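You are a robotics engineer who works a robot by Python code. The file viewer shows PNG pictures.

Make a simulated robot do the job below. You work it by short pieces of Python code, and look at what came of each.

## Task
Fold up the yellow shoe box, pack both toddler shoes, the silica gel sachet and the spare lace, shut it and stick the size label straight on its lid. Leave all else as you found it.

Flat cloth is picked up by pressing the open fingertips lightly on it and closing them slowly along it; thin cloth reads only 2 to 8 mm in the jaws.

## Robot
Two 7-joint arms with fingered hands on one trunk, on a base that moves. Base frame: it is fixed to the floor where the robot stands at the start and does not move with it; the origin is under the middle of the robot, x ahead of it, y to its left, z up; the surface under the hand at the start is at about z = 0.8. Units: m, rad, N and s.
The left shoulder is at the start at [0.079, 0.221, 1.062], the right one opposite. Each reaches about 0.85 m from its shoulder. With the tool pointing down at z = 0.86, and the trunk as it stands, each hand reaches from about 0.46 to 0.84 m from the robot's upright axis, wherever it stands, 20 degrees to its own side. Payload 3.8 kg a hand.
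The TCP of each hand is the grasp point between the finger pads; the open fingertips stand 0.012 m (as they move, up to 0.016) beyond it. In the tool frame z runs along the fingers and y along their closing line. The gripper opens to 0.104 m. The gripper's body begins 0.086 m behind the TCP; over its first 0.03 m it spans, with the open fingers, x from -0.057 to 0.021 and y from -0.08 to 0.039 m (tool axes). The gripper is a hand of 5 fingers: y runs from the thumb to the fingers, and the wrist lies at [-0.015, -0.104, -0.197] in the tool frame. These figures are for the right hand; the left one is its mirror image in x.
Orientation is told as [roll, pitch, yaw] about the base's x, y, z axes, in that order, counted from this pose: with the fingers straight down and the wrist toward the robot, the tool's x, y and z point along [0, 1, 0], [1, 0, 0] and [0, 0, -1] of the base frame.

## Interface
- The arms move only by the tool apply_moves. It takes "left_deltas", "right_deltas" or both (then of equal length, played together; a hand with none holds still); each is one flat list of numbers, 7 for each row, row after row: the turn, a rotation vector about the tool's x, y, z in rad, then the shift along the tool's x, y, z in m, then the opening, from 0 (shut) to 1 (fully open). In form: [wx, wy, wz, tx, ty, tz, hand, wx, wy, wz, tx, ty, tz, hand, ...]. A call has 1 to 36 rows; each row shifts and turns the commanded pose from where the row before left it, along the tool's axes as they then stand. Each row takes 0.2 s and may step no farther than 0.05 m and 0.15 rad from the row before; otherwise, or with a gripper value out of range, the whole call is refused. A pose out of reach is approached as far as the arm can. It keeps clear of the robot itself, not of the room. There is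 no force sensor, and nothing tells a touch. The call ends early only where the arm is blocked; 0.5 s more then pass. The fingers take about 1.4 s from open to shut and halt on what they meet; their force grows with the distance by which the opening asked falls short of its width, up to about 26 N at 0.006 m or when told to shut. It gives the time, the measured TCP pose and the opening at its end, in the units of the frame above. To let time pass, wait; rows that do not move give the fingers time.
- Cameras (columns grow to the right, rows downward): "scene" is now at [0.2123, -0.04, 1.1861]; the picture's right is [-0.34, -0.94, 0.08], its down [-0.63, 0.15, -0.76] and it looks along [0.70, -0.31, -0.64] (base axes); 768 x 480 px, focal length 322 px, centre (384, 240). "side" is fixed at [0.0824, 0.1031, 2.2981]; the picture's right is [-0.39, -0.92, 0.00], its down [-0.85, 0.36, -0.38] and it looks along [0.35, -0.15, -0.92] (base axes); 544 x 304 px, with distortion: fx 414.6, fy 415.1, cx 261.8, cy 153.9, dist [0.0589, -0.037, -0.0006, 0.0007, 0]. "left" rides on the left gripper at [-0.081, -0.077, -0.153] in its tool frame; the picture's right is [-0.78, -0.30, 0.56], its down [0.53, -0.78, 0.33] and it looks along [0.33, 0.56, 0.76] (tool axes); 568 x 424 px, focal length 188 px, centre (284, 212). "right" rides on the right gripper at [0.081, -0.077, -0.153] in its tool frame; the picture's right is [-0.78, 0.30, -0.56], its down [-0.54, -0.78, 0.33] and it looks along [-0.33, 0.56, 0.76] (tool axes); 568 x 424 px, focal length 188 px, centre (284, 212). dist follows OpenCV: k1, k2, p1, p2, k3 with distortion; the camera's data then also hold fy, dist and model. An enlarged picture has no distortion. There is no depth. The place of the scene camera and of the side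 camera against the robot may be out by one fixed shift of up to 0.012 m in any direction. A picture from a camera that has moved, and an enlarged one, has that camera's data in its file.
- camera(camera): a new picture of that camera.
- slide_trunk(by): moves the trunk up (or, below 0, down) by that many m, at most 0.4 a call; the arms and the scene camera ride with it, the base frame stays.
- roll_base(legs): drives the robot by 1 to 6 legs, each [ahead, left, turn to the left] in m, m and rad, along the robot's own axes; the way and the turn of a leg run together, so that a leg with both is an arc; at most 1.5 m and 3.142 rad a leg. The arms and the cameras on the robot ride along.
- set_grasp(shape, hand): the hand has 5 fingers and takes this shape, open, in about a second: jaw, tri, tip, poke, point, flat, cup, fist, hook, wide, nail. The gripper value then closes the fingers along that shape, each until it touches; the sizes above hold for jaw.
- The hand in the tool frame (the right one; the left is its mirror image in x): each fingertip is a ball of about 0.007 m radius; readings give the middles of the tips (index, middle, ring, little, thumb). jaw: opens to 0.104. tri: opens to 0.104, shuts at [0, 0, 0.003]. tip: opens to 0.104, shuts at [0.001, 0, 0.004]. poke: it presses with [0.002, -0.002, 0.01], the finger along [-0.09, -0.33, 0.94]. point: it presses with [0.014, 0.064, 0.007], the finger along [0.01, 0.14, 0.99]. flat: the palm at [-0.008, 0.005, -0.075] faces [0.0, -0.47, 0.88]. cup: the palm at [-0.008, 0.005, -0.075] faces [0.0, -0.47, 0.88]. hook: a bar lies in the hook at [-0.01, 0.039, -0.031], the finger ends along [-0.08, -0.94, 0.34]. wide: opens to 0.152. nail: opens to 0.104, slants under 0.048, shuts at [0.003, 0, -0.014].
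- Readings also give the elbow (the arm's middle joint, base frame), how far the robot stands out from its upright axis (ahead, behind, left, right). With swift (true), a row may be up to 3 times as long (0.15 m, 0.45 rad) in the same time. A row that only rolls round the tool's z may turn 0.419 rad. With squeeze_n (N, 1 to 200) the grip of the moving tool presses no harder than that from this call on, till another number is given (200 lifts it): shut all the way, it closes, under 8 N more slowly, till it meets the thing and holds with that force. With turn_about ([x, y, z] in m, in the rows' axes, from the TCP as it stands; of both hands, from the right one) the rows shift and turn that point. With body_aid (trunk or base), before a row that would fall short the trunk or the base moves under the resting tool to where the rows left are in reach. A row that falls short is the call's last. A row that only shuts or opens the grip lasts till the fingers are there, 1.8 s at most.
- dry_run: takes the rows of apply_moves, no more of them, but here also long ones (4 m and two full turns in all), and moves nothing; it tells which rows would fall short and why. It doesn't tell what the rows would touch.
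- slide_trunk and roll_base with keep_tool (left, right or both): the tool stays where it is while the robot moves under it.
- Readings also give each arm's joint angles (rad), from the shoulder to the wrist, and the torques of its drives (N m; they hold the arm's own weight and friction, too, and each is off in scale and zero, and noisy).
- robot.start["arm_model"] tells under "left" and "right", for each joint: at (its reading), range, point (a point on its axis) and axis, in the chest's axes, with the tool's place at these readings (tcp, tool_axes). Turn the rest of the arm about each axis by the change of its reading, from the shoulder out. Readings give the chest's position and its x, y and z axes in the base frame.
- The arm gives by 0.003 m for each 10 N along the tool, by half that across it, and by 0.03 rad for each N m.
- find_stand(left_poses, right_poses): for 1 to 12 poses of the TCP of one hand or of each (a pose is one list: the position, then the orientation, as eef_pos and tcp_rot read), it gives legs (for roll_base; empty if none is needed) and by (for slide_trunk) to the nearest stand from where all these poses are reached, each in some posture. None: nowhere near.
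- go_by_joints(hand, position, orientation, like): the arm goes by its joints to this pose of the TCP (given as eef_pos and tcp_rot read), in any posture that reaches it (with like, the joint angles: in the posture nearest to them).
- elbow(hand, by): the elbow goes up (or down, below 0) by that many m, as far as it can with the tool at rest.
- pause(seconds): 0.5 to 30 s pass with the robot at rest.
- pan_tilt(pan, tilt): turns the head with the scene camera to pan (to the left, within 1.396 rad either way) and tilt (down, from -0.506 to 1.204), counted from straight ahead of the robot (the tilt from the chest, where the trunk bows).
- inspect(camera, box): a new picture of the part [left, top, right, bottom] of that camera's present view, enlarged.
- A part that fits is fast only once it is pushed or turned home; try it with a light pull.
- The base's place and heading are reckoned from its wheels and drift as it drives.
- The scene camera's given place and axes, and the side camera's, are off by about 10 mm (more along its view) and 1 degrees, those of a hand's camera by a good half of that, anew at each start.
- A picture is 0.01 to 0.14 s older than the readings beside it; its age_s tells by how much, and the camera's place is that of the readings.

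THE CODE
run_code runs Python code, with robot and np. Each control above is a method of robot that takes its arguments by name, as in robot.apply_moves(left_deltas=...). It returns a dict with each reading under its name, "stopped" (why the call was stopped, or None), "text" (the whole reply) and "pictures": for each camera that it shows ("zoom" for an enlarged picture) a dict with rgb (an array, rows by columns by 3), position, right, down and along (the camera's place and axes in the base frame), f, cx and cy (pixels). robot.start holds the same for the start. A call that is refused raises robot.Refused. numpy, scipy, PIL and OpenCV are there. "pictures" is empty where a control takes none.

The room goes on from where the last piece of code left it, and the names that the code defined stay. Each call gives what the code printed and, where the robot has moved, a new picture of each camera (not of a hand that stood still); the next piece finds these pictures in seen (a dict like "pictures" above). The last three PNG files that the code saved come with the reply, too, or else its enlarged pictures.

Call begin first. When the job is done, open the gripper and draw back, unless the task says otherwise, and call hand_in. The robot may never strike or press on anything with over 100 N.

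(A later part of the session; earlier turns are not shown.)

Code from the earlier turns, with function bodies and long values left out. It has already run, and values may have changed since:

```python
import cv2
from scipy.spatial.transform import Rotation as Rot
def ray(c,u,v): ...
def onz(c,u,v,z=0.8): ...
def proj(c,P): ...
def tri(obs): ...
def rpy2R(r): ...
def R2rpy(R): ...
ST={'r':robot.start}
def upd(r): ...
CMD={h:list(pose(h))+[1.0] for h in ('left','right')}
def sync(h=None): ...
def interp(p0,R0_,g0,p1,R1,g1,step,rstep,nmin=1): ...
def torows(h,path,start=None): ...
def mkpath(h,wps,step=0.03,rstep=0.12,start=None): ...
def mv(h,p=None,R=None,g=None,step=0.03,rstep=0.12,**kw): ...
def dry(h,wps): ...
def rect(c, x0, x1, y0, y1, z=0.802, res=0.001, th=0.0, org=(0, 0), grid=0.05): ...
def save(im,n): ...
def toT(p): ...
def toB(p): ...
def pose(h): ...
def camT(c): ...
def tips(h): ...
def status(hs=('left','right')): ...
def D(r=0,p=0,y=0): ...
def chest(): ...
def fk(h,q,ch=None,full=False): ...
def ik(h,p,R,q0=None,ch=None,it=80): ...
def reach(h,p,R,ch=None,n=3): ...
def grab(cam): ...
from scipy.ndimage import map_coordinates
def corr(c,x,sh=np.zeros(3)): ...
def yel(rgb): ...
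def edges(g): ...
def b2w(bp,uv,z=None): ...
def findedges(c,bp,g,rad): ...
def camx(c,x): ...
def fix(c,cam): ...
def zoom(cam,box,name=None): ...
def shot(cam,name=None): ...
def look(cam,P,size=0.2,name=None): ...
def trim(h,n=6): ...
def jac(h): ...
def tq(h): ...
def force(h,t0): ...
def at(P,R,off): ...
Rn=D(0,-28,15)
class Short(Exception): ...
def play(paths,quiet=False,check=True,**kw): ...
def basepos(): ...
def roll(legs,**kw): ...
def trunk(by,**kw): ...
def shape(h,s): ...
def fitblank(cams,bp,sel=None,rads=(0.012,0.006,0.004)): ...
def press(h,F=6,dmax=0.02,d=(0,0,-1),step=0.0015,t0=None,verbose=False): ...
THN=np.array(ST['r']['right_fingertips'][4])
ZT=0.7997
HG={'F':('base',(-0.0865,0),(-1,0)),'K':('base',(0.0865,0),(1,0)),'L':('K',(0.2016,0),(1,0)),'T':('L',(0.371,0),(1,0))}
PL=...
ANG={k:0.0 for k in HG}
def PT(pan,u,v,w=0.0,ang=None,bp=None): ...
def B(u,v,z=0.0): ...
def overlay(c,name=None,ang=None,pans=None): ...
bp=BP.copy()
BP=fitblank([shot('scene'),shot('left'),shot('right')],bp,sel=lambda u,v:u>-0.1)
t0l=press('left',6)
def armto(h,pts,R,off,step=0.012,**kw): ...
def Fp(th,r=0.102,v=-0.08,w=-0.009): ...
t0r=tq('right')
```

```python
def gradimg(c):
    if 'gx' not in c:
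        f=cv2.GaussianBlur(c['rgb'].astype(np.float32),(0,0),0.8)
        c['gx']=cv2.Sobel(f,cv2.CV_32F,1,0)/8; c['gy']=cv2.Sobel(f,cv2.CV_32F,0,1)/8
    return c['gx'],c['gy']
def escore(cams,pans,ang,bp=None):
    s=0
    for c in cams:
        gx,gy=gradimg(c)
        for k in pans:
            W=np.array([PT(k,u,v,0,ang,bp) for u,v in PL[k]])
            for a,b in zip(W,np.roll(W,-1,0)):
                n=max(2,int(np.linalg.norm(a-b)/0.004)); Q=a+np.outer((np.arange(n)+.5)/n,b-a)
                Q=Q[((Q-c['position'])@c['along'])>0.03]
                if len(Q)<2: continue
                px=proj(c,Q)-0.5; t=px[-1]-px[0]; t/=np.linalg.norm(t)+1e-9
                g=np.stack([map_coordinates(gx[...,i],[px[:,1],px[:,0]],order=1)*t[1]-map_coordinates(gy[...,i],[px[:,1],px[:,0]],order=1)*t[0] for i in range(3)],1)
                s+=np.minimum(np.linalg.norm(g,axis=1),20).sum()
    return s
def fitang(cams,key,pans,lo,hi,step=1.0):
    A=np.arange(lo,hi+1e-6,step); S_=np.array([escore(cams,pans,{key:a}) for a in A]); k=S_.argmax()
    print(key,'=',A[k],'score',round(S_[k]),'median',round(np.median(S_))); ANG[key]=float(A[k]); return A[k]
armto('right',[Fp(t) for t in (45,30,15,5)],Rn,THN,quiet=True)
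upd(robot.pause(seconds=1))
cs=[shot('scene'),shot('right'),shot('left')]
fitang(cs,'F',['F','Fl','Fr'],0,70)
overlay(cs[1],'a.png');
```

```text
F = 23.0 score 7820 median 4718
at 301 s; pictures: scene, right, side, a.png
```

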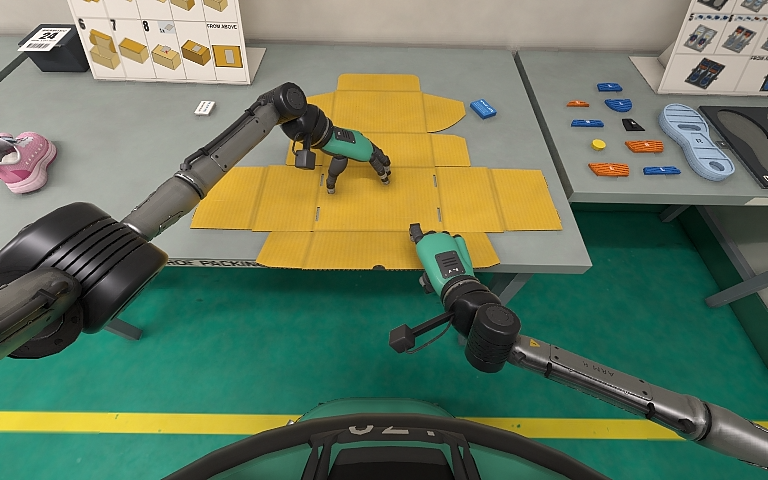

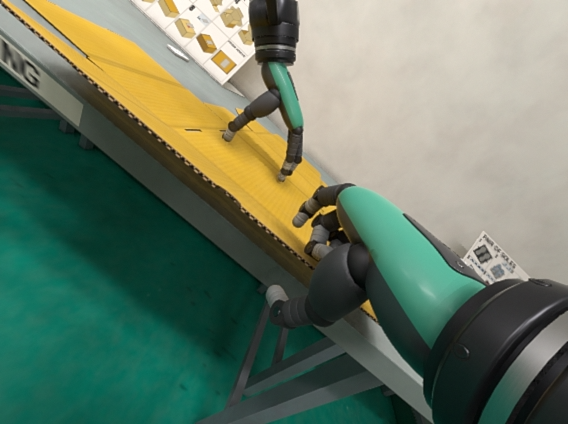

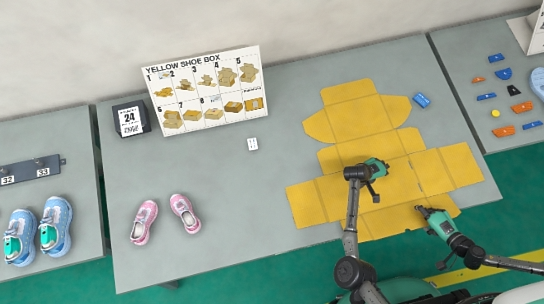

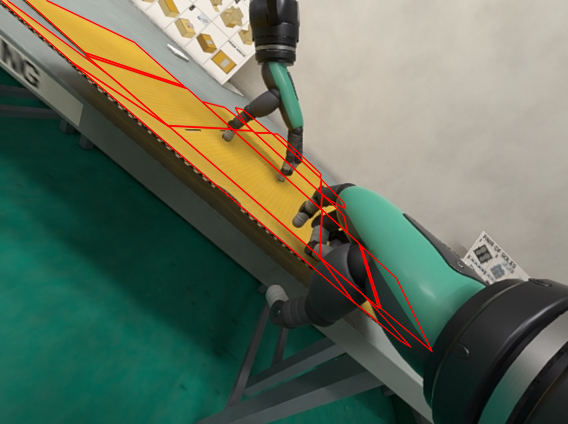

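```python
from scipy.spatial import cKDTree
ROOT={'K':False}
def PM(pan,ang=None,bp=None):
    a=dict(ANG); a.update(ang or {}); bp=BP if bp is None else bp
    M=np.eye(4)
    def H(k,s=1):
        par,o,d=HG[k]; o=np.array([o[0],o[1],0]); R=cv2.Rodrigues(np.cross([d[0],d[1],0],[0,0,1])*np.radians(s*float(a[k])))[0]
        X=np.eye(4); X[:3,:3]=R; X[:3,3]=o-R@o; return X
    while pan!='base': M=H(pan)@M; pan=HG[pan][0]
    if ROOT['K']: M=H('K',-1)@M
    W=np.eye(4); W[:3,:3]=Rot.from_euler('z',bp[2]).as_matrix(); W[:3,3]=[bp[0],bp[1],ZT+0.0009]
    return W@M
def PT(pan,u,v,w=0.0,ang=None,bp=None): return (PM(pan,ang,bp)@[u,v,w,1])[:3]
SAMP={}
for k,P in PL.items():
    P=np.array(P); us=np.linspace(P[:,0].min(),P[:,0].max(),int(np.ptp(P[:,0])/0.005)+2); vs=np.linspace(P[:,1].min(),P[:,1].max(),int(np.ptp(P[:,1])/0.005)+2)
    G=np.array([(u,v) for u in us for v in vs]); ct=(P*1e4).astype(np.float32)
    G=G[[cv2.pointPolygonTest(ct,(float(u*1e4),float(v*1e4)),True)>=-1 for u,v in G]]
    SAMP[k]=np.c_[G,np.zeros(len(G)),np.ones(len(G))]
def caps(a,b,r,n=None,tag=''):
    a=np.array(a,float);b=np.array(b,float); n=n or max(2,int(np.linalg.norm(a-b)/(0.6*r))+1)
    return [(a+(b-a)*t,r,tag) for t in np.linspace(0,1,n)]
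def handsph(h,ft=None):
    ft=np.array(ST['r'][h+'_fingertips'] if ft is None else ft,float); m=np.array([1 if h=='right' else -1,1,1.]); ft=ft*m
    S_=caps([-.015,-.104,-.197],[-.015,-.07,-.15],.036,tag='wrist')
    for x_ in (0.004,-0.018,-0.04): S_+=caps([x_*0.8-.003,-.055,-.135],[x_,.018,-.092],.018,tag='palm')
    S_+=caps([.081,-.077,-.153],[.09,-.09,-.17],.024,tag='cam')+caps([.081,-.09,-.17],[0,-.1,-.19],.01,tag='cam')
    for i,x_ in enumerate((0.006,-0.011,-0.028,-0.043)):
        mc=np.array([x_,.026,-.085]); t=ft[i]; d=t-mc; L=np.linalg.norm(d); l1,l2=0.05,0.044 if L>0.07 else 0.035
        a=(l1**2-l2**2+L**2)/(2*L); hh=np.sqrt(max(l1**2-a**2,0)); n=np.array([0,d[2],-d[1]])/L
        pip=mc+d/L*a+n*hh
        S_+=caps(mc,pip,.010,tag='f%d'%i)+caps(pip,t,.0085,tag='f%d'%i)
    tb=np.array([0.002,-.042,-.095]); t=ft[4]; d=t-tb; L=np.linalg.norm(d); n=np.array([0,-d[2],d[1]])/L; hh=np.sqrt(max(0.052**2-(L/2)**2,0))
    mid=tb+d/2+n*hh*0.8
    S_+=caps(tb,mid,.016,tag='th0')+caps(mid,t,.010,tag='th')
    return [(p*m,r,g) for p,r,g in S_]
def armsph(h,q,ft=None,ch=None):
    P,Q,pts,axs=fk(h,q,ch,True)
    S_=[(P+Q@p,r,g) for p,r,g in handsph(h,ft)]
    S_+=caps(pts[1],pts[3],.055,tag='upper')+[(pts[3],.075,'elbow')]+caps(pts[4],pts[5],.035,tag='fore')+[(pts[5],.05,'w6')]+caps(pts[5],pts[6],.036,tag='w7')
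    return S_
def clear(S_,ang=None,skip=(),pans=None,top=3):
    C=np.array([s[0] for s in S_]); r=np.array([s[1] for s in S_]); out={}
    for k in (pans or PL):
        d=cKDTree((SAMP[k]@PM(k,ang).T)[:,:3]).query(C)[0]-r
        for i,s in enumerate(S_):
            if s[2] in skip: continue
            out[(s[2],k)]=min(out.get((s[2],k),9),d[i])
    for i,s in enumerate(S_):
        if s[2] not in skip and C[i,0]>0.27-r[i]: out[(s[2],'table')]=min(out.get((s[2],'table'),9),C[i,2]-r[i]-ZT)
    return [(a+'/'+b,int(round(v*1000))) for (a,b),v in sorted(out.items(),key=lambda x:x[1])[:top]]
def armarm(A,B_):
    a=np.array([s[0] for s in A]);b=np.array([s[0] for s in B_]); d=np.linalg.norm(a[:,None]-b[None],axis=2)-np.array([s[1] for s in A])[:,None]-np.array([s[1] for s in B_])[None]
    i,j=np.unravel_index(d.argmin(),d.shape); return A[i][2]+'/'+B_[j][2],int(d.min()*1000)
c=shot('scene'); im=c['rgb'].copy()
for h in ('left','right'):
    for p,r,g in armsph(h,ST['r'][h+'_joint angles']):
        d=(p-c['position'])@c['along']
        if d>0.08:
            u,v=proj(c,p)[0]; cv2.circle(im,(int(u),int(v)),int(r*c['f']/d),(255,0,0),1)
save(im,'a.png')
c=shot('right'); im=c['rgb'].copy()
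for h in ('left','right'):
    for p,r,g in armsph(h,ST['r'][h+'_joint angles']):
        d=(p-c['position'])@c['along']
        if d>0.04:
            u,v=proj(c,p)[0]; cv2.circle(im,(int(u),int(v)),int(r*c['f']/d),(255,0,0),1)
save(im,'b.png')
```

```text
at 303 s; pictures: a.png, b.png
```

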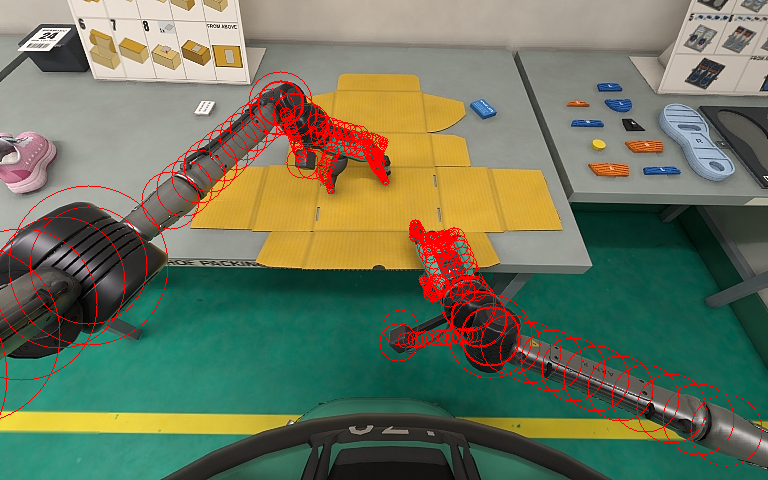

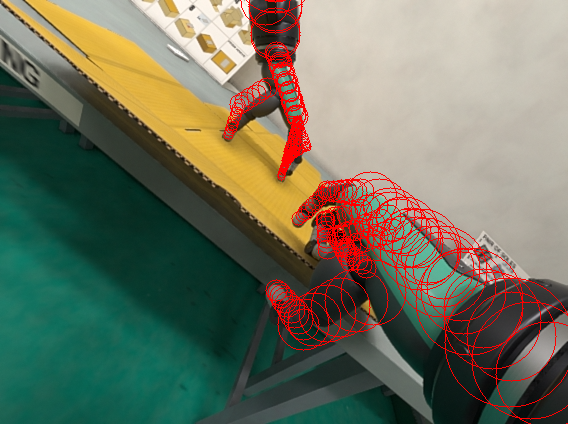

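```python
def mkchest(x,y,hd,z):
    t=(1.232-z)/0.16; off=-0.012+0.053*t; pit=np.radians(3.7+10.3*t)
    Rz=Rot.from_euler('z',hd,degrees=True).as_matrix()
    return np.array([x,y,z])+Rz@[off,0,0],Rz@Rot.from_euler('y',pit).as_matrix()
def ikelb(h,p,R,ch,q0,n=9):
    # family of solutions
    out=[]
    for d in np.linspace(-1.0,1.0,n):
        q=np.array(q0,float); q[1]+=d*0.8; q[0]-=d*0.6; q[2]+=d*0.6
        q,e=ik(h,p,R,q,ch,it=50)
        if e<1e-3: out.append(q)
    return out
def TR(yaw,pitch=0,roll=0): return Rot.from_euler('z',yaw,degrees=True).as_matrix()@D(roll,pitch,0)
JAWL=[[-0.0059,0.058,0.0031],[0.011,0.0593,0.0041],[0.0282,0.0597,0.0001],[0.0432,0.0576,-0.0188],[-0.0004,-0.0594,0.0021]]
ROOT['K']=False
hold={}
for u,v,yw,pi,ro in [(0.15,0.06,-90,0,0),(0.15,0.12,-90,0,0),(0.15,0.15,-90,0,0),(0.15,0.15,-105,0,0),(0.15,0.15,-90,0,15),(0.15,0.15,-90,0,-15)]:
    for st in [(-0.05,0,-15,1.2),(-0.06,0,-15,1.15)]:
        ch=mkchest(*st); p=B(u,v,0.012); R=TR(yw,pi,ro)
        qs=ikelb('left',p,R,ch,ST['r']['left_joint angles'],5)
        ROOT['K']=True
        s=[(round(fk('left',q,ch,True)[2][3][2],2),clear(armsph('left',q,JAWL,ch),{'K':78,'F':45},skip=('f0','f1','f2','th'),top=1,pans=['base','F','Fl','Sl','Il'])[0]) for q in qs]
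        ROOT['K']=False
        print((u,v,yw,pi,ro),st,s)
```

```text
(0.15, 0.06, -90, 0, 0) (-0.05, 0, -15, 1.2) [(np.float64(1.08), ('fore/Fl', -32)), (np.float64(1.05), ('fore/Fl', -31)), (np.float64(1.04), ('fore/Fl', -30)), (np.float64(1.03), ('fore/Fl', -29)), (np.float64(1.03), ('fore/Fl', -29))]
(0.15, 0.06, -90, 0, 0) (-0.06, 0, -15, 1.15) [(np.float64(1.04), ('fore/Fl', -26)), (np.float64(1.01), ('fore/Fl', -26)), (np.float64(0.99), ('fore/Fl', -31)), (np.float64(0.98), ('fore/Fl', -33)), (np.float64(0.98), ('fore/Fl', -33))]
(0.15, 0.12, -90, 0, 0) (-0.05, 0, -15, 1.2) [(np.float64(1.08), ('cam/Fl', -20)), (np.float64(1.06), ('cam/Fl', -20)), (np.float64(1.04), ('cam/Fl', -20)), (np.float64(1.03), ('cam/Fl', -20)), (np.float64(1.03), ('cam/Fl', -20))]
(0.15, 0.12, -90, 0, 0) (-0.06, 0, -15, 1.15) [(np.float64(1.05), ('cam/Fl', -20)), (np.float64(1.01), ('cam/Fl', -20)), (np.float64(1.0), ('cam/Fl', -20)), (np.float64(0.99), ('cam/Fl', -20)), (np.float64(0.99), ('cam/Fl', -20))]
(0.15, 0.15, -90, 0, 0) (-0.05, 0, -15, 1.2) [(np.float64(1.09), ('cam/Sl', -9)), (np.float64(1.06), ('cam/Sl', -9)), (np.float64(1.04), ('cam/Sl', -9)), (np.float64(1.04), ('cam/Sl', -9)), (np.float64(1.03), ('cam/Sl', -9))]
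(0.15, 0.15, -90, 0, 0) (-0.06, 0, -15, 1.15) [(np.float64(1.05), ('cam/Sl', -9)), (np.float64(1.02), ('cam/Sl', -10)), (np.float64(1.0), ('cam/Sl', -9)), (np.float64(0.99), ('cam/Sl', -9)), (np.float64(0.99), ('cam/Sl', -9))]
(0.15, 0.15, -105, 0, 0) (-0.05, 0, -15, 1.2) [(np.float64(1.09), ('cam/Sl', 16)), (np.float64(1.07), ('cam/Sl', 16)), (np.float64(1.07), ('cam/Sl', 16)), (np.float64(1.06), ('cam/Sl', 16)), (np.float64(1.06), ('cam/Sl', 16))]
(0.15, 0.15, -105, 0, 0) (-0.06, 0, -15, 1.15) [(np.float64(1.05), ('cam/Sl', 16)), (np.float64(1.03), ('fore/Il', 14)), (np.float64(1.02), ('fore/Il', 8)), (np.float64(1.01), ('fore/Il', 4)), (np.float64(1.01), ('fore/Il', 3))]
(0.15, 0.15, -90, 0, 15) (-0.05, 0, -15, 1.2) [(np.float64(1.1), ('cam/Sl', -8)), (np.float64(1.05), ('cam/Sl', -8)), (np.float64(1.03), ('cam/Sl', -8)), (np.float64(1.02), ('cam/Sl', -8)), (np.float64(1.01), ('cam/Sl', -8))]
(0.15, 0.15, -90, 0, 15) (-0.06, 0, -15, 1.15) [(np.float64(1.06), ('cam/Sl', -8)), (np.float64(1.02), ('cam/Sl', -8)), (np.float64(0.99), ('cam/Sl', -8)), (np.float64(0.98), ('cam/Sl', -8)), (np.float64(0.98), ('cam/Sl', -8))]
(0.15, 0.15, -90, 0, -15) (-0.05, 0, -15, 1.2) []
(0.15, 0.15, -90, 0, -15) (-0.06, 0, -15, 1.15) [(np.float64(1.06), ('f3/table', 11)), (np.float64(1.05), ('f3/table', 10)), (np.float64(1.04), ('fore/Sl', 9)), (np.float64(1.04), ('fore/Sl', 6)), (np.float64(1.03), ('fore/Sl', 4))]
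at 303 s; pictures: none, as the robot has not moved
```

```python
armto('right',[Fp(5,r=0.14),B(-0.235,-0.10,0.11)],Rn,THN)
mv('right',[0.33,-0.2,0.98],Rn)
mv('left',CMD['left'][0]+[0,0,0.02],step=0.01,quiet=True); mv('left',[0.42,0.15,0.95],D(0,0,-75))
roll([[0.06,0,0],[0,0,-0.26]])
trunk(-0.04)
upd(robot.pan_tilt(pan=0.26,tilt=0.9))
BP=fitblank([shot('scene'),shot('left'),shot('right')],BP,sel=lambda u,v:u>-0.1)
status()
```

```text
Traceback (most recent call last):
  File "code39", line 2, in <module>
    armto('right',[Fp(5,r=0.14),B(-0.235,-0.10,0.11)],Rn,THN)
    ~~~~~^^^^^^^^^^^^^^^^^^^^^^^^^^^^^^^^^^^^^^^^^^^^^^^^^^^^
  File "code35", line 4, in armto
    return play({h:mkpath(h,[(at(p,Q,off),Q) for p,Q in zip(pts,Rs)],step=step)},**kw)
  File "code23", line 11, in play
    if bad: raise Short('dry run (chunk %d): %s'%(i,bad))
            ^^^^^^^^^^^^^^^^^^^^^^^^^^^^^^^^^^^^^^^^^^^^^
Short: dry run (chunk 0): {'right hand would fall short': 'row 14 (row 14: joint 4 at its end (1 is at the shoulder); short by 0.013 m and 0.0 rad; the last pose is in reach with the trunk moved by 0.05 m; with body_aid the robot looks for a place from which the rows are in reach)'}
at 305 s; pictures: scene, side
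```

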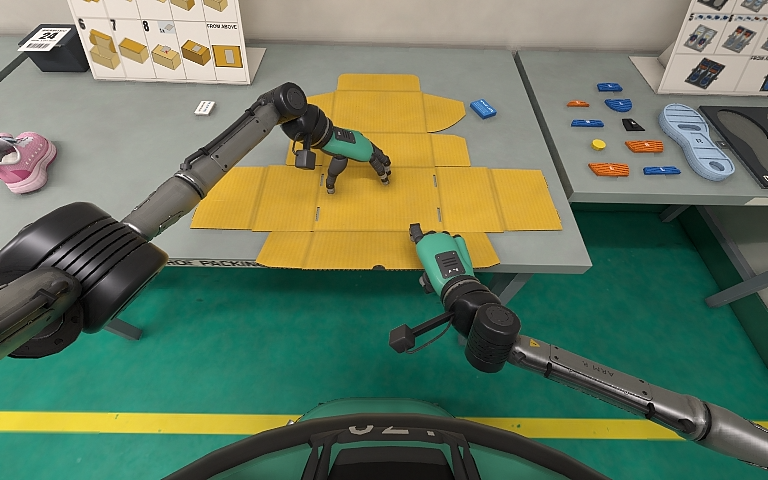

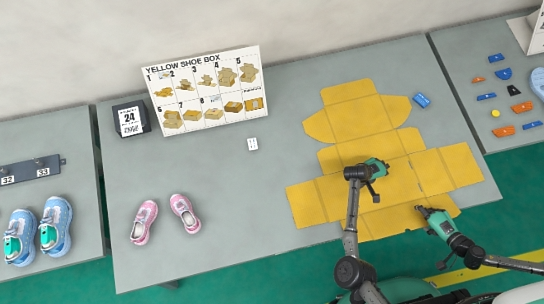

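```python
def Kp(phi,rad=0.247,v=-0.03,off=13):
    a=np.radians(phi+off); return B(0.0865-rad*np.cos(a),v,rad*np.sin(a))
for st in [(-0.06,0,-15,1.2),(-0.06,0,-15,1.23),(-0.08,0,-20,1.2),(-0.07,0.05,-25,1.23),(-0.09,0.05,-25,1.2),(-0.09,0.05,-25,1.15)]:
    ch=mkchest(*st); q=np.array(ST['r']['right_joint angles']); s=[]
    for phi in (-8,0,10,20,30,45,60,75):
        R=D(0,-25,0); q,e=ik('right',at(Kp(phi,0.26 if phi<10 else 0.25),R,THN),R,q,ch); s.append((round(float(q[3]),2),round(e*1000)))
    qs=ikelb('left',B(0.145,0.15,0.012),TR(-108),ch,ST['r']['left_joint angles'],5)
    ROOT['K']=True
    l=[(round(float(q[3]),2),round(float(fk('left',q,ch,True)[2][3][2]),2),clear(armsph('left',q,JAWL,ch),{'K':75,'F':45},skip=('f0','f1','f2','th'),top=1,pans=['base','F','Fl','Sl','Il'])[0]) for q in qs]
    ROOT['K']=False
    print(st,s,'\n    ',l)
```

```text
(-0.06, 0, -15, 1.2) [(2.13, 0), (2.2, 0), (2.22, 0), (2.22, 0), (2.18, 0), (2.04, 0), (1.83, 0), (1.55, 0)] 
     [(0.5, 1.1, ('fore/Fl', 18)), (0.5, 1.08, ('fore/Fl', 15)), (0.5, 1.08, ('fore/Fl', 13)), (0.5, 1.08, ('fore/Fl', 11)), (0.5, 1.07, ('fore/Fl', 10))]
(-0.06, 0, -15, 1.23) [(2.03, 0), (2.11, 0), (2.14, 0), (2.15, 0), (2.12, 0), (2.0, 0), (1.79, 0), (1.51, 0)] 
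     []
(-0.08, 0, -20, 1.2) [(2.04, 0), (2.11, 0), (2.12, 0), (2.11, 0), (2.06, 0), (1.91, 0), (1.67, 0), (1.36, 0)] 
     [(0.42, 1.1, ('fore/Fl', 13)), (0.42, 1.09, ('fore/Fl', 10)), (0.42, 1.09, ('fore/Fl', 8)), (0.42, 1.08, ('fore/Fl', 7)), (0.43, 1.08, ('fore/Fl', 6))]
(-0.07, 0.05, -25, 1.23) [(2.01, 0), (2.09, 0), (2.11, 0), (2.11, 0), (2.07, 0), (1.92, 0), (1.68, 0), (1.36, 0)] 
     [(0.61, 1.12, ('f3/table', 22)), (0.61, 1.1, ('f3/table', 22)), (0.61, 1.09, ('f3/table', 22)), (0.61, 1.08, ('fore/Fl', 22)), (0.61, 1.08, ('fore/Fl', 21))]
(-0.09, 0.05, -25, 1.2) [(2.06, 0), (2.12, 0), (2.12, 0), (2.11, 0), (2.05, 0), (1.88, 0), (1.63, 0), (1.29, 0)] 
     [(0.6, 1.1, ('f3/table', 22)), (0.6, 1.08, ('f3/table', 22)), (0.61, 1.07, ('f3/table', 22)), (0.6, 1.07, ('fore/Fl', 21)), (0.6, 1.06, ('fore/Fl', 20))]
(-0.09, 0.05, -25, 1.15) [(2.2, 0), (2.25, 0), (2.23, 0), (2.2, 0), (2.13, 0), (1.94, 0), (1.68, 0), (1.35, 0)] 
     [(0.92, 1.06, ('f3/table', 22)), (0.92, 1.03, ('fore/Il', 16)), (0.92, 1.02, ('fore/Il', 9)), (0.92, 1.01, ('fore/Il', 4)), (0.92, 1.01, ('fore/Il', 2))]
at 305 s; pictures: none, as the robot has not moved
```

```python
armto('right',[Fp(5,r=0.135),B(-0.222,-0.07,0.07),B(-0.12,-0.10,0.10)],Rn,THN)
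mv('right',[0.40,-0.15,0.96],D(0,-20,10))
mv('left',CMD['left'][0]+[0,0,0.02],step=0.01,quiet=True); mv('left',[0.42,0.25,0.95],D(0,0,-75))
def gostand(x,y,hd):
    b=basepos(); d=Rot.from_euler('z',-b[2]).as_matrix()@[x-b[0],y-b[1],0]; legs=[]
    if np.hypot(d[0],d[1])>0.003: legs.append([float(d[0]),float(d[1]),0.0])
    if abs(np.radians(hd)-b[2])>0.01: legs.append([0.0,0.0,float(np.radians(hd)-b[2])])
    return roll(legs)
gostand(-0.05,0.05,-25)
trunk(-0.02)
upd(robot.pan_tilt(pan=0.35,tilt=0.9))
BP=fitblank([shot('scene'),shot('left'),shot('right')],BP,sel=lambda u,v:u>-0.1)
status()
```

```text
right p [ 0.3406 -0.0775  0.9148] rpy deg [  0.1 -28.1  14.8] gap 0.0621 err mm [-2.4  0.9  1.1] rerr 0.004 q [ 0.39  0.86 -0.94  2.23 -0.2  -0.94  1.12]
right p [ 0.3981 -0.1491  0.9629] rpy deg [  0.1 -20.3  10.4] gap 0.0621 err mm [-1.9  0.9  2.9] rerr 0.01 q [ 0.61  0.96 -0.82  2.15  0.3  -1.01  0.93]
left p [0.4198 0.2503 0.9502] rpy deg [  0.2  -0.2 -75.3] gap 0.1011 err mm [-0.2  0.3  0.2] rerr 0.007 q [ 0.85  0.74 -0.55  1.37  1.48 -1.48 -1.02]
base [-0.0518  0.0531 -0.4409] None
chest [-0.057   0.053   1.2112] None {}
blank [0.4273 0.0109 0.0072 0.8012] n 69 rms 0.36268929092971847
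left p [0.5388 0.0455 0.9315] rpy deg [   0.1    0.  -100.1] gap 0.1011 err mm [-1.1 -0.1 -0.3] rerr 0.002 q [ 0.79  0.67 -0.4   1.4   1.37 -1.56 -1.02]
right p [ 0.3522 -0.3082  0.9423] rpy deg [  0.1 -20.1 -14.7] gap 0.0621 err mm [2.7 0.  0.8] rerr 0.0 q [ 0.36  0.76 -0.51  2.17  0.27 -1.08  0.67]
at 322 s; pictures: scene, right, left, side
```

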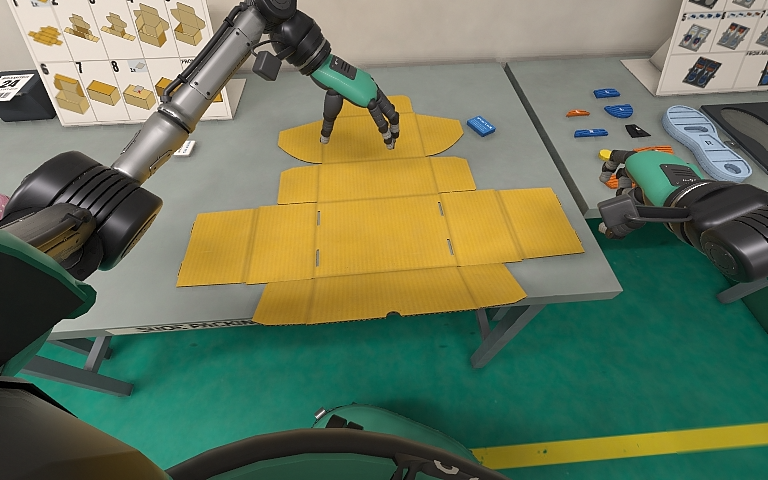

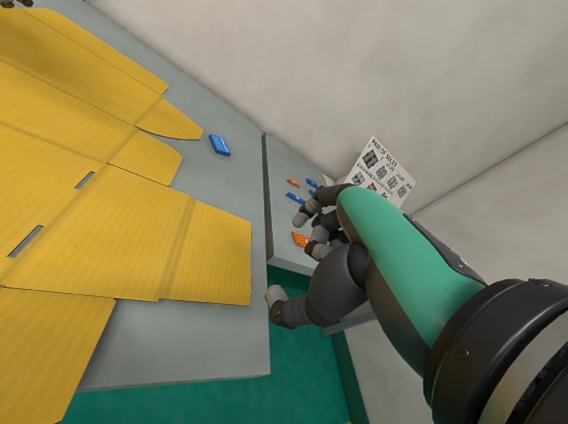

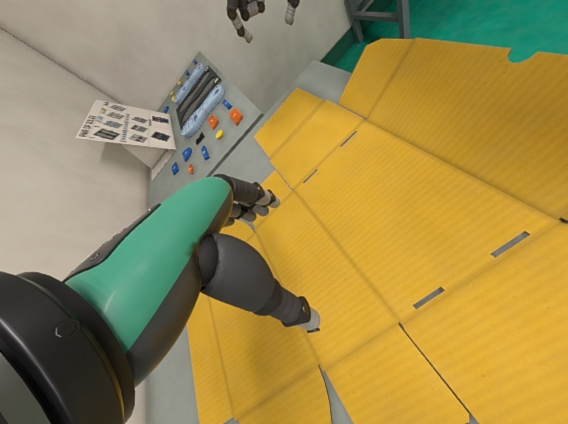

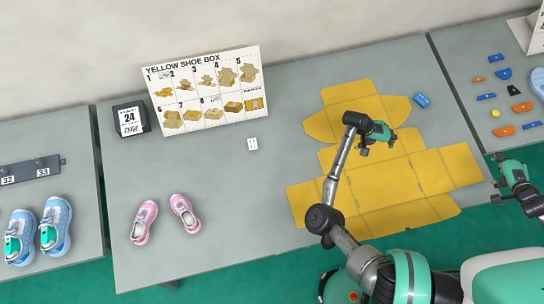

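```python
def elbow(h,by):
    r=upd(robot.elbow(hand=h,by=by)); print('elbow',toT(r[h+'_elbow']),r['stopped']); return r
def cur(h): return armsph(h,ST['r'][h+'_joint angles'])
mv('left',B(0.145,0.145,0.04),TR(-108,3)); elbow('left',0.1)
mv('left',B(0.145,0.145,0.02),step=0.01)
t0l=press('left',9,dmax=0.02)
print(tips('left'))
ROOT['K']=True; print(clear(cur('left'),{'K':75,'F':45},skip=('f0','f1','f2','th'),pans=['base','F','Fl','Sl','Il'])); ROOT['K']=False
Rn=D(0,-25,0)
armto('right',[B(-0.15,-0.1,0.10),B(-0.222,-0.035,0.075),B(-0.222,-0.035,0.012),Fp(12,r=0.098,v=-0.035)],Rn,THN,step=0.02)
overlay(shot('right'),'a.png');
```

```text
left p [0.5692 0.156  0.8389] rpy deg [  -0.2    2.9 -108.3] gap 0.1011 err mm [-2.  -0.9 -0.8] rerr 0.007 q [ 0.76  0.73 -0.4   1.06  1.4  -1.58 -1.51]
elbow [0.3255 0.3689 1.1478] None
left p [0.57   0.1559 0.8189] rpy deg [  -0.2    3.  -108.3] gap 0.1011 err mm [-1.3 -1.  -0.8] rerr 0.006 q [ 1.29  0.95 -1.57  1.    2.19 -1.18 -1.63]
press left s 0.0105 p [0.5687 0.1554 0.816 ] err [-2.5 -1.5  6.8] f [ 0.2  1.8 11.9]
[[0.5452 0.1018 0.8105]
 [0.5614 0.097  0.8107]
 [0.5761 0.0904 0.8141]
 [0.5927 0.0878 0.8334]
 [0.5871 0.2115 0.8162]]
[('cam/Sl', 22), ('cam/Il', 24), ('cam/Fl', 25)]
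right p [ 0.2822 -0.0246  0.8262] rpy deg [ -0.  -25.3  -0.1] gap 0.0621 err mm [1.4 0.7 2. ] rerr 0.005 q [ 0.04  0.4  -1.07  2.13 -0.62 -0.95  0.89]
at 336 s; pictures: scene, right, left, side, a.png
```

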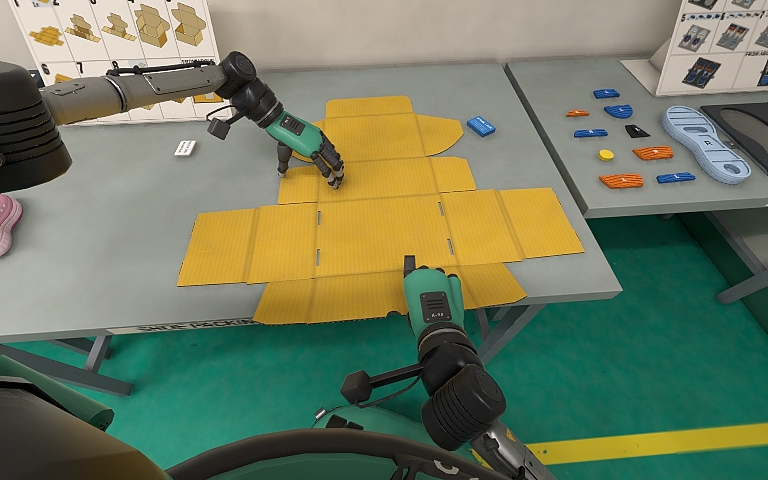

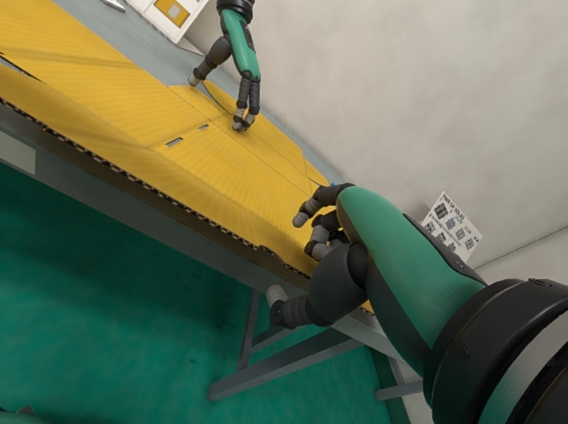

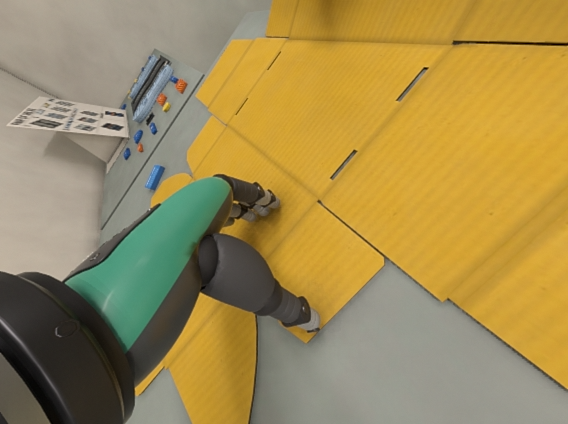

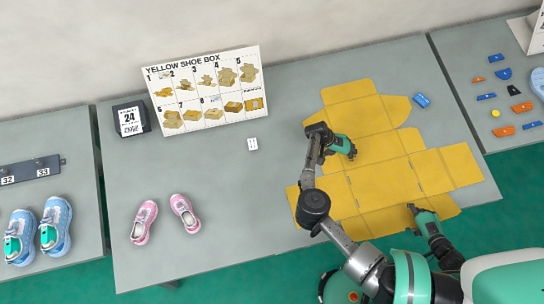

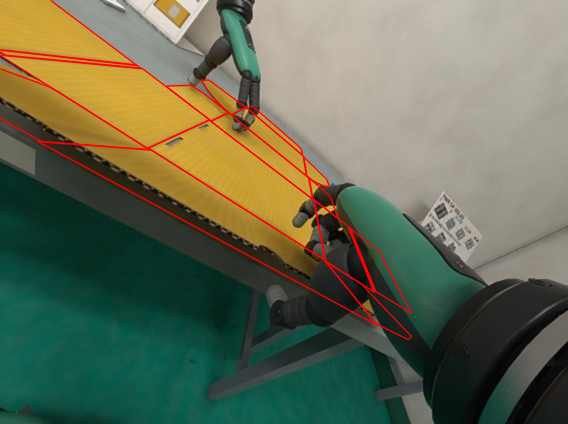

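```python
print(ANG['F'])
cs=[shot('scene'),shot('right'),shot('left')]
fitang(cs,'F',['F','Fl','Fr'],10,45)
def fit2(cams,k1,r1,k2,r2,pans):
    best=max(((escore(cams,pans,{k1:a,k2:b}),a,b) for a in r1 for b in r2)); ANG[k1]=float(best[1]);ANG[k2]=float(best[2]); print(k1,k2,best)
t0r=tq('right')
armto('right',[Fp(25,r=0.098,v=-0.035),Kp(5,0.258),Kp(12,0.254),Kp(20,0.252)],Rn,THN,step=0.008)
print(force('right',t0r))
ROOT['K']=True
cs=[shot('scene'),shot('right'),shot('left')]
fit2(cs,'K',range(4,32,2),'F',range(20,62,3),['F','Fl','Fr','Sl','Sr','Il','Ir'])
overlay(cs[1],'a.png');overlay(cs[0],'b.png');
```

```text
23.0
F = 27.0 score 7553 median 5190
right p [ 0.342  -0.0202  0.9494] rpy deg [ -0.1 -25.2   0. ] gap 0.0627 err mm [ 1.9 -0.3  0.4] rerr 0.004 q [ 0.29  0.18 -1.    2.22 -0.34 -1.28  0.63]
[-3.7456 -0.9919  0.7339]
K F (np.float64(21659.229802857488), 18, 47)
at 340 s; pictures: scene, right, side, a.png, b.png
```

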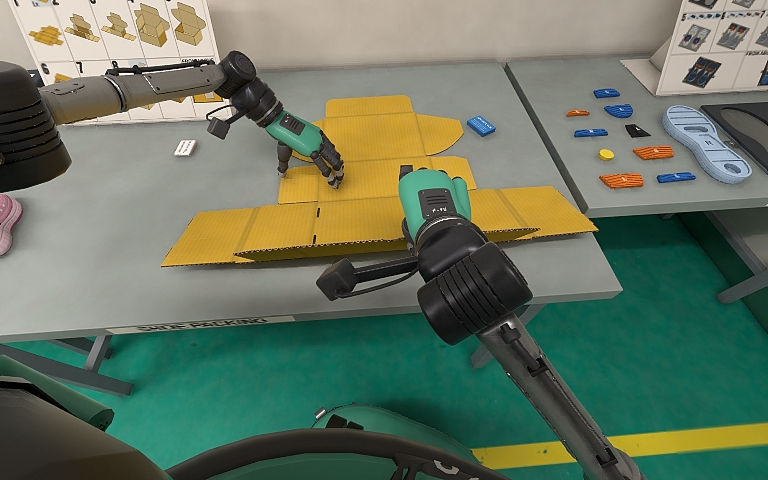

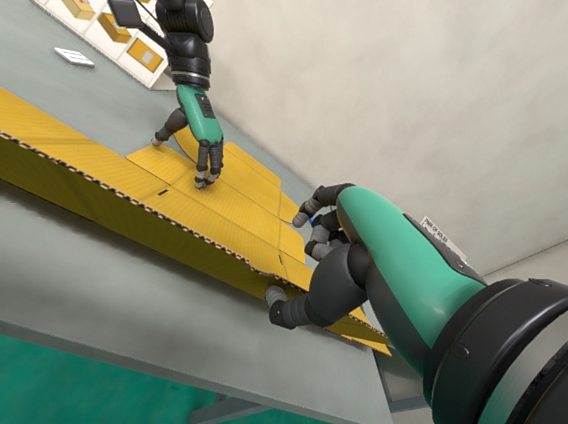

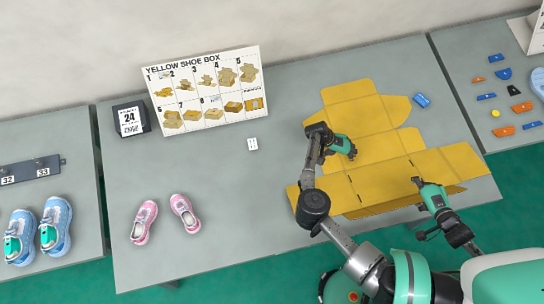

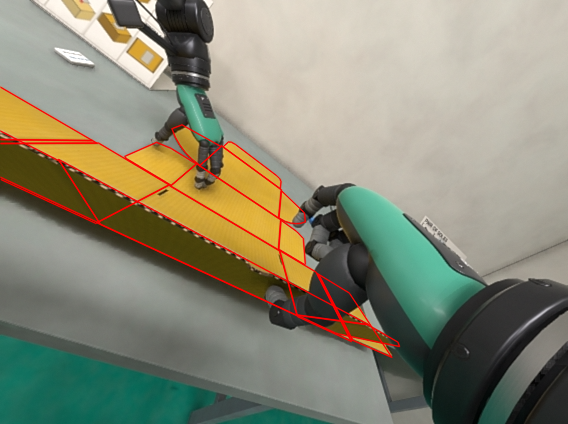

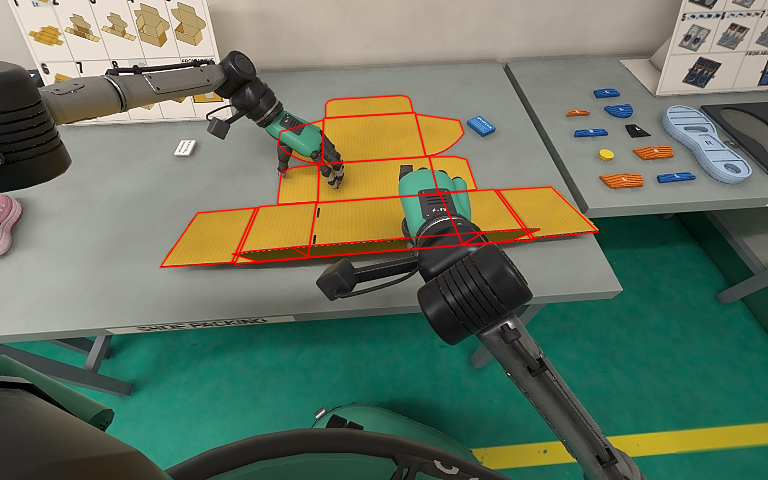

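```python
armto('right',[Kp(28,0.248),Kp(36,0.245),Kp(44,0.243),Kp(54,0.243)],Rn,THN,step=0.008)
print(force('right',t0r),force('left',t0l))
cs=[shot('scene'),shot('right'),shot('left')]
fit2(cs,'K',range(36,62,2),'F',range(35,70,3),['F','Fl','Fr','Sl','Sr','Il','Ir'])
print(np.linalg.inv(PM('F'))@np.r_[tips('right')[4],1])
overlay(cs[1],'a.png');overlay(cs[2],'b.png');
```

```text
right p [ 0.4573 -0.02    1.0358] rpy deg [ -0.1 -25.2   0. ] gap 0.0624 err mm [ 0.8 -0.9  0.4] rerr 0.003 q [ 0.78  0.   -0.94  1.87 -0.03 -1.36  0.66]
[-4.4877 -0.1221  0.2122] [ 1.1634  0.828  11.1438]
K F (np.float64(17692.99058520673), 50, 53)
[-0.1775 -0.0309 -0.0038  1.    ]
at 345 s; pictures: scene, right, side, a.png, b.png
```

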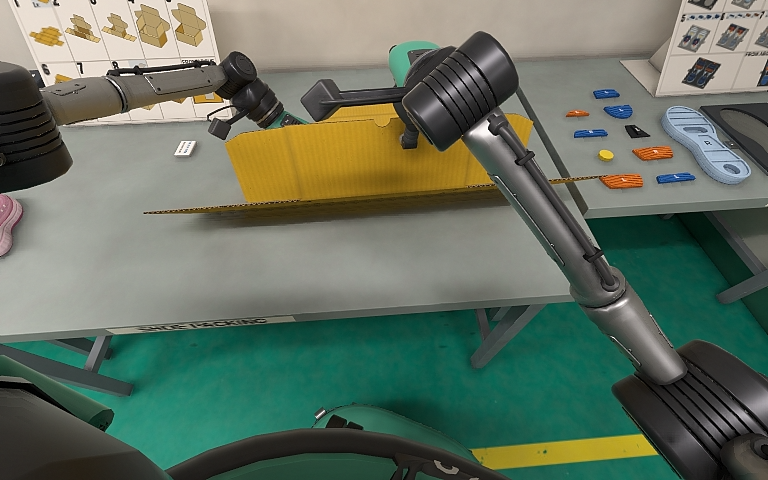

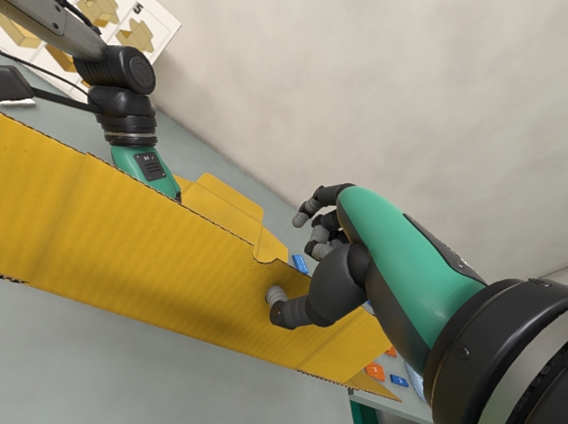

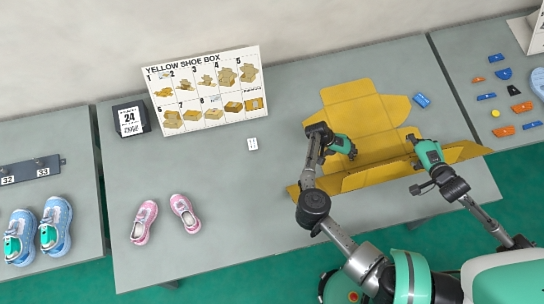

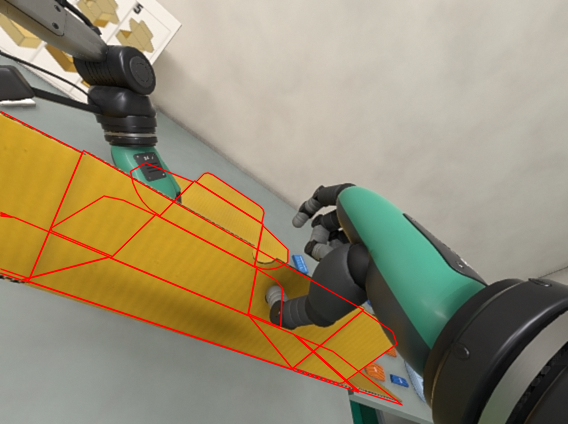

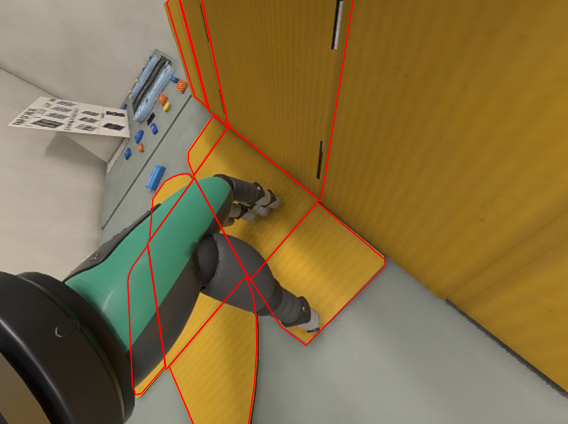

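```python
for K in (70,75,80,83): print(K,clear(cur('left'),{'K':K,'F':51},skip=('f0','f1','f2','th'),pans=['base','F','Fl','Sl','Il']))
armto('right',[Kp(62,0.243),Kp(70,0.243),Kp(76,0.243),Kp(81,0.243)],Rn,THN,step=0.007)
print(force('right',t0r),force('left',t0l))
cs=[shot('scene'),shot('right'),shot('left')]
fit2(cs,'K',range(66,88,2),'F',range(35,70,3),['F','Fl','Fr','Sl','Sr','Il','Ir'])
print(clear(cur('left'),skip=('f0','f1','f2','th'),pans=['base','F','Fl','Sl','Il']))
overlay(cs[0],'a.png');
```

```text
70 [('f3/table', 27), ('cam/Fl', 33), ('cam/Sl', 37)]
75 [('cam/Sl', 23), ('cam/Fl', 23), ('cam/Il', 24)]
80 [('cam/Sl', 8), ('cam/Il', 10), ('cam/Fl', 15)]
83 [('cam/Sl', -1), ('cam/Il', 2), ('cam/Fl', 12)]
right p [ 0.5684 -0.0202  1.056 ] rpy deg [ -0.1 -25.2  -0.1] gap 0.062 err mm [ 0.  -1.9  1.9] rerr 0.003 q [ 1.29 -0.03 -1.2   1.35  0.31 -1.09  0.91]
[-0.806   2.6787 -1.9729] [ 1.1257  0.0699 10.4979]
K F (np.float64(17479.113249498765), 82, 50)
[('cam/Sl', 2), ('cam/Il', 5), ('cam/Fl', 12)]
at 349 s; pictures: scene, right, side, a.png
```

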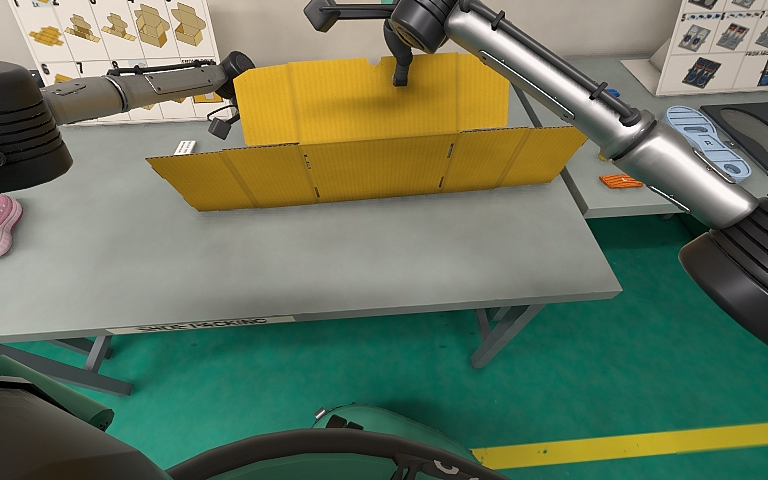

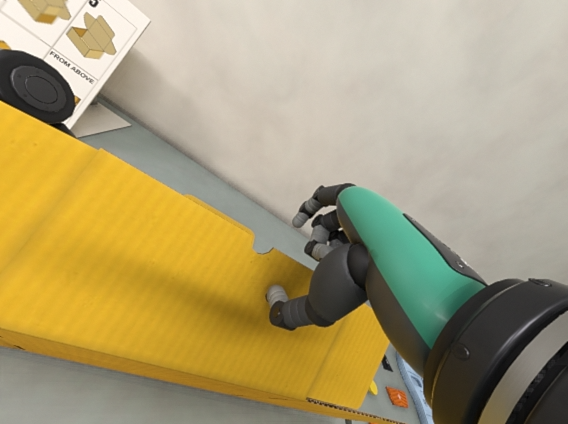

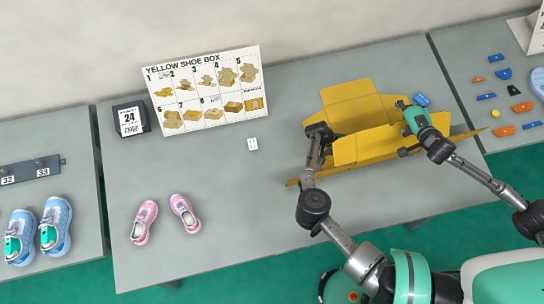

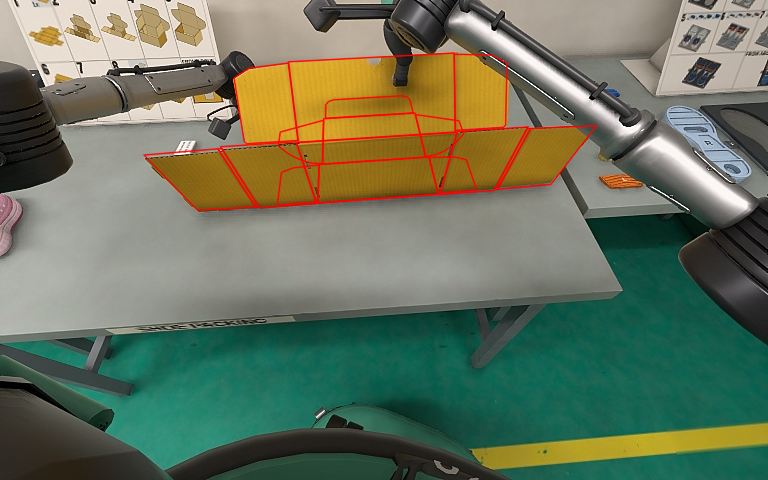

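```python
upd(robot.pause(seconds=1))
armto('right',[Kp(70,0.247),Kp(58,0.252),Kp(46,0.258),Kp(36,0.262),Kp(28,0.265)],Rn,THN,step=0.01)
upd(robot.pause(seconds=1))
cs=[shot('scene'),shot('right'),shot('left')]
fit2(cs,'K',range(20,56,2),'F',range(18,42,2),['F','Fl','Fr','Sl','Sr','Il','Ir'])
print(np.linalg.inv(PM('F'))@np.r_[tips('right')[4],1],np.linalg.inv(PM('F'))@np.r_[tips('right')[0],1])
overlay(cs[1],'a.png');
```

```text
right p [ 0.3524 -0.0244  0.9867] rpy deg [  0.  -25.2  -0.1] gap 0.0623 err mm [ 1.  -4.6  1.1] rerr 0.003 q [ 1.    0.39 -1.38  2.23  0.02 -1.45  1.18]
K F (np.float64(15381.997100318134), 34, 38)
[-0.1759 -0.0348 -0.0292  1.    ] [-0.1847 -0.035   0.0471  1.    ]
at 358 s; pictures: scene, right, side, a.png
```

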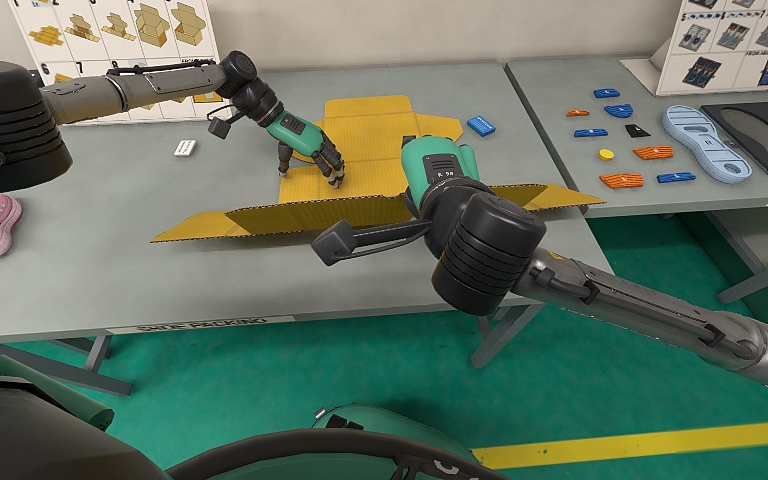

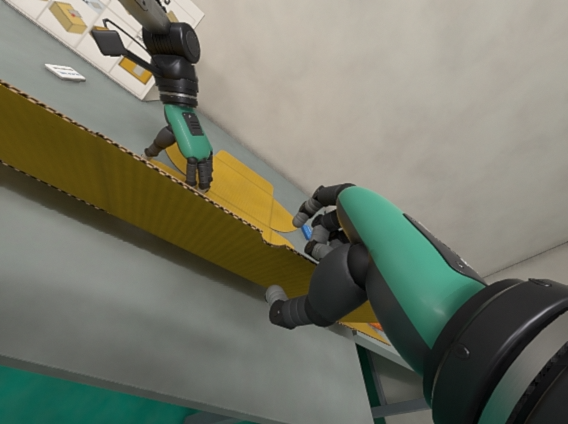

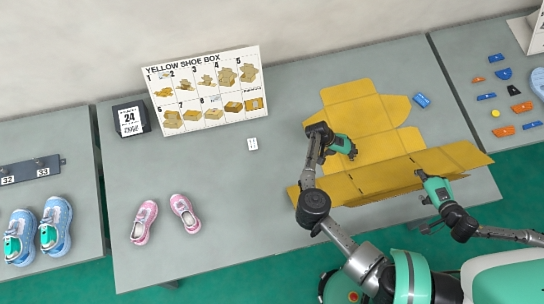

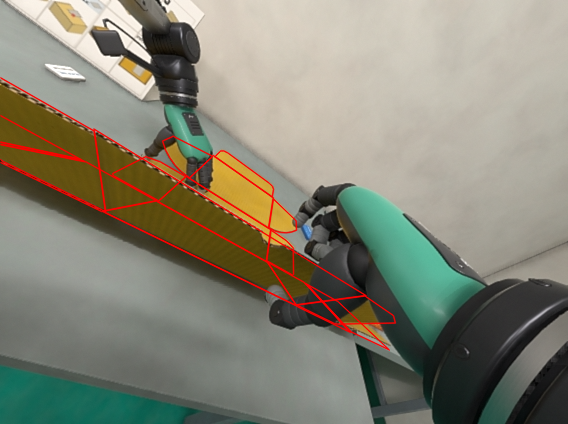

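```python
mv('right',CMD['right'][0]+[0.015,0,0.055],step=0.015)
mv('right',[0.40,-0.15,1.10],D(0,-5,10))
for w in (0.5,10):
    upd(robot.pause(seconds=w))
    cs=[shot('scene'),shot('right'),shot('left')]
    fit2(cs,'K',range(26,42,1),'F',range(22,44,2),['F','Fl','Fr','Sl','Sr','Il','Ir'])
overlay(cs[1],'a.png');overlay(cs[0],'b.png');
```

```text
right p [ 0.366  -0.0229  1.0415] rpy deg [  0.  -25.2  -0.1] gap 0.0623 err mm [-0.4 -3.1  0.9] rerr 0.003 q [ 1.09  0.33 -1.27  2.22  0.16 -1.53  1.11]
right p [ 0.3986 -0.1545  1.1019] rpy deg [-0.1 -5.4 10.1] gap 0.0623 err mm [-1.4 -4.5  1.9] rerr 0.007 q [ 1.28  0.5  -0.92  1.92  0.97 -1.48  0.55]
K F (np.float64(17526.821310599662), 35, 36)
K F (np.float64(17311.516750225954), 35, 36)
at 371 s; pictures: scene, right, side, a.png, b.png
```

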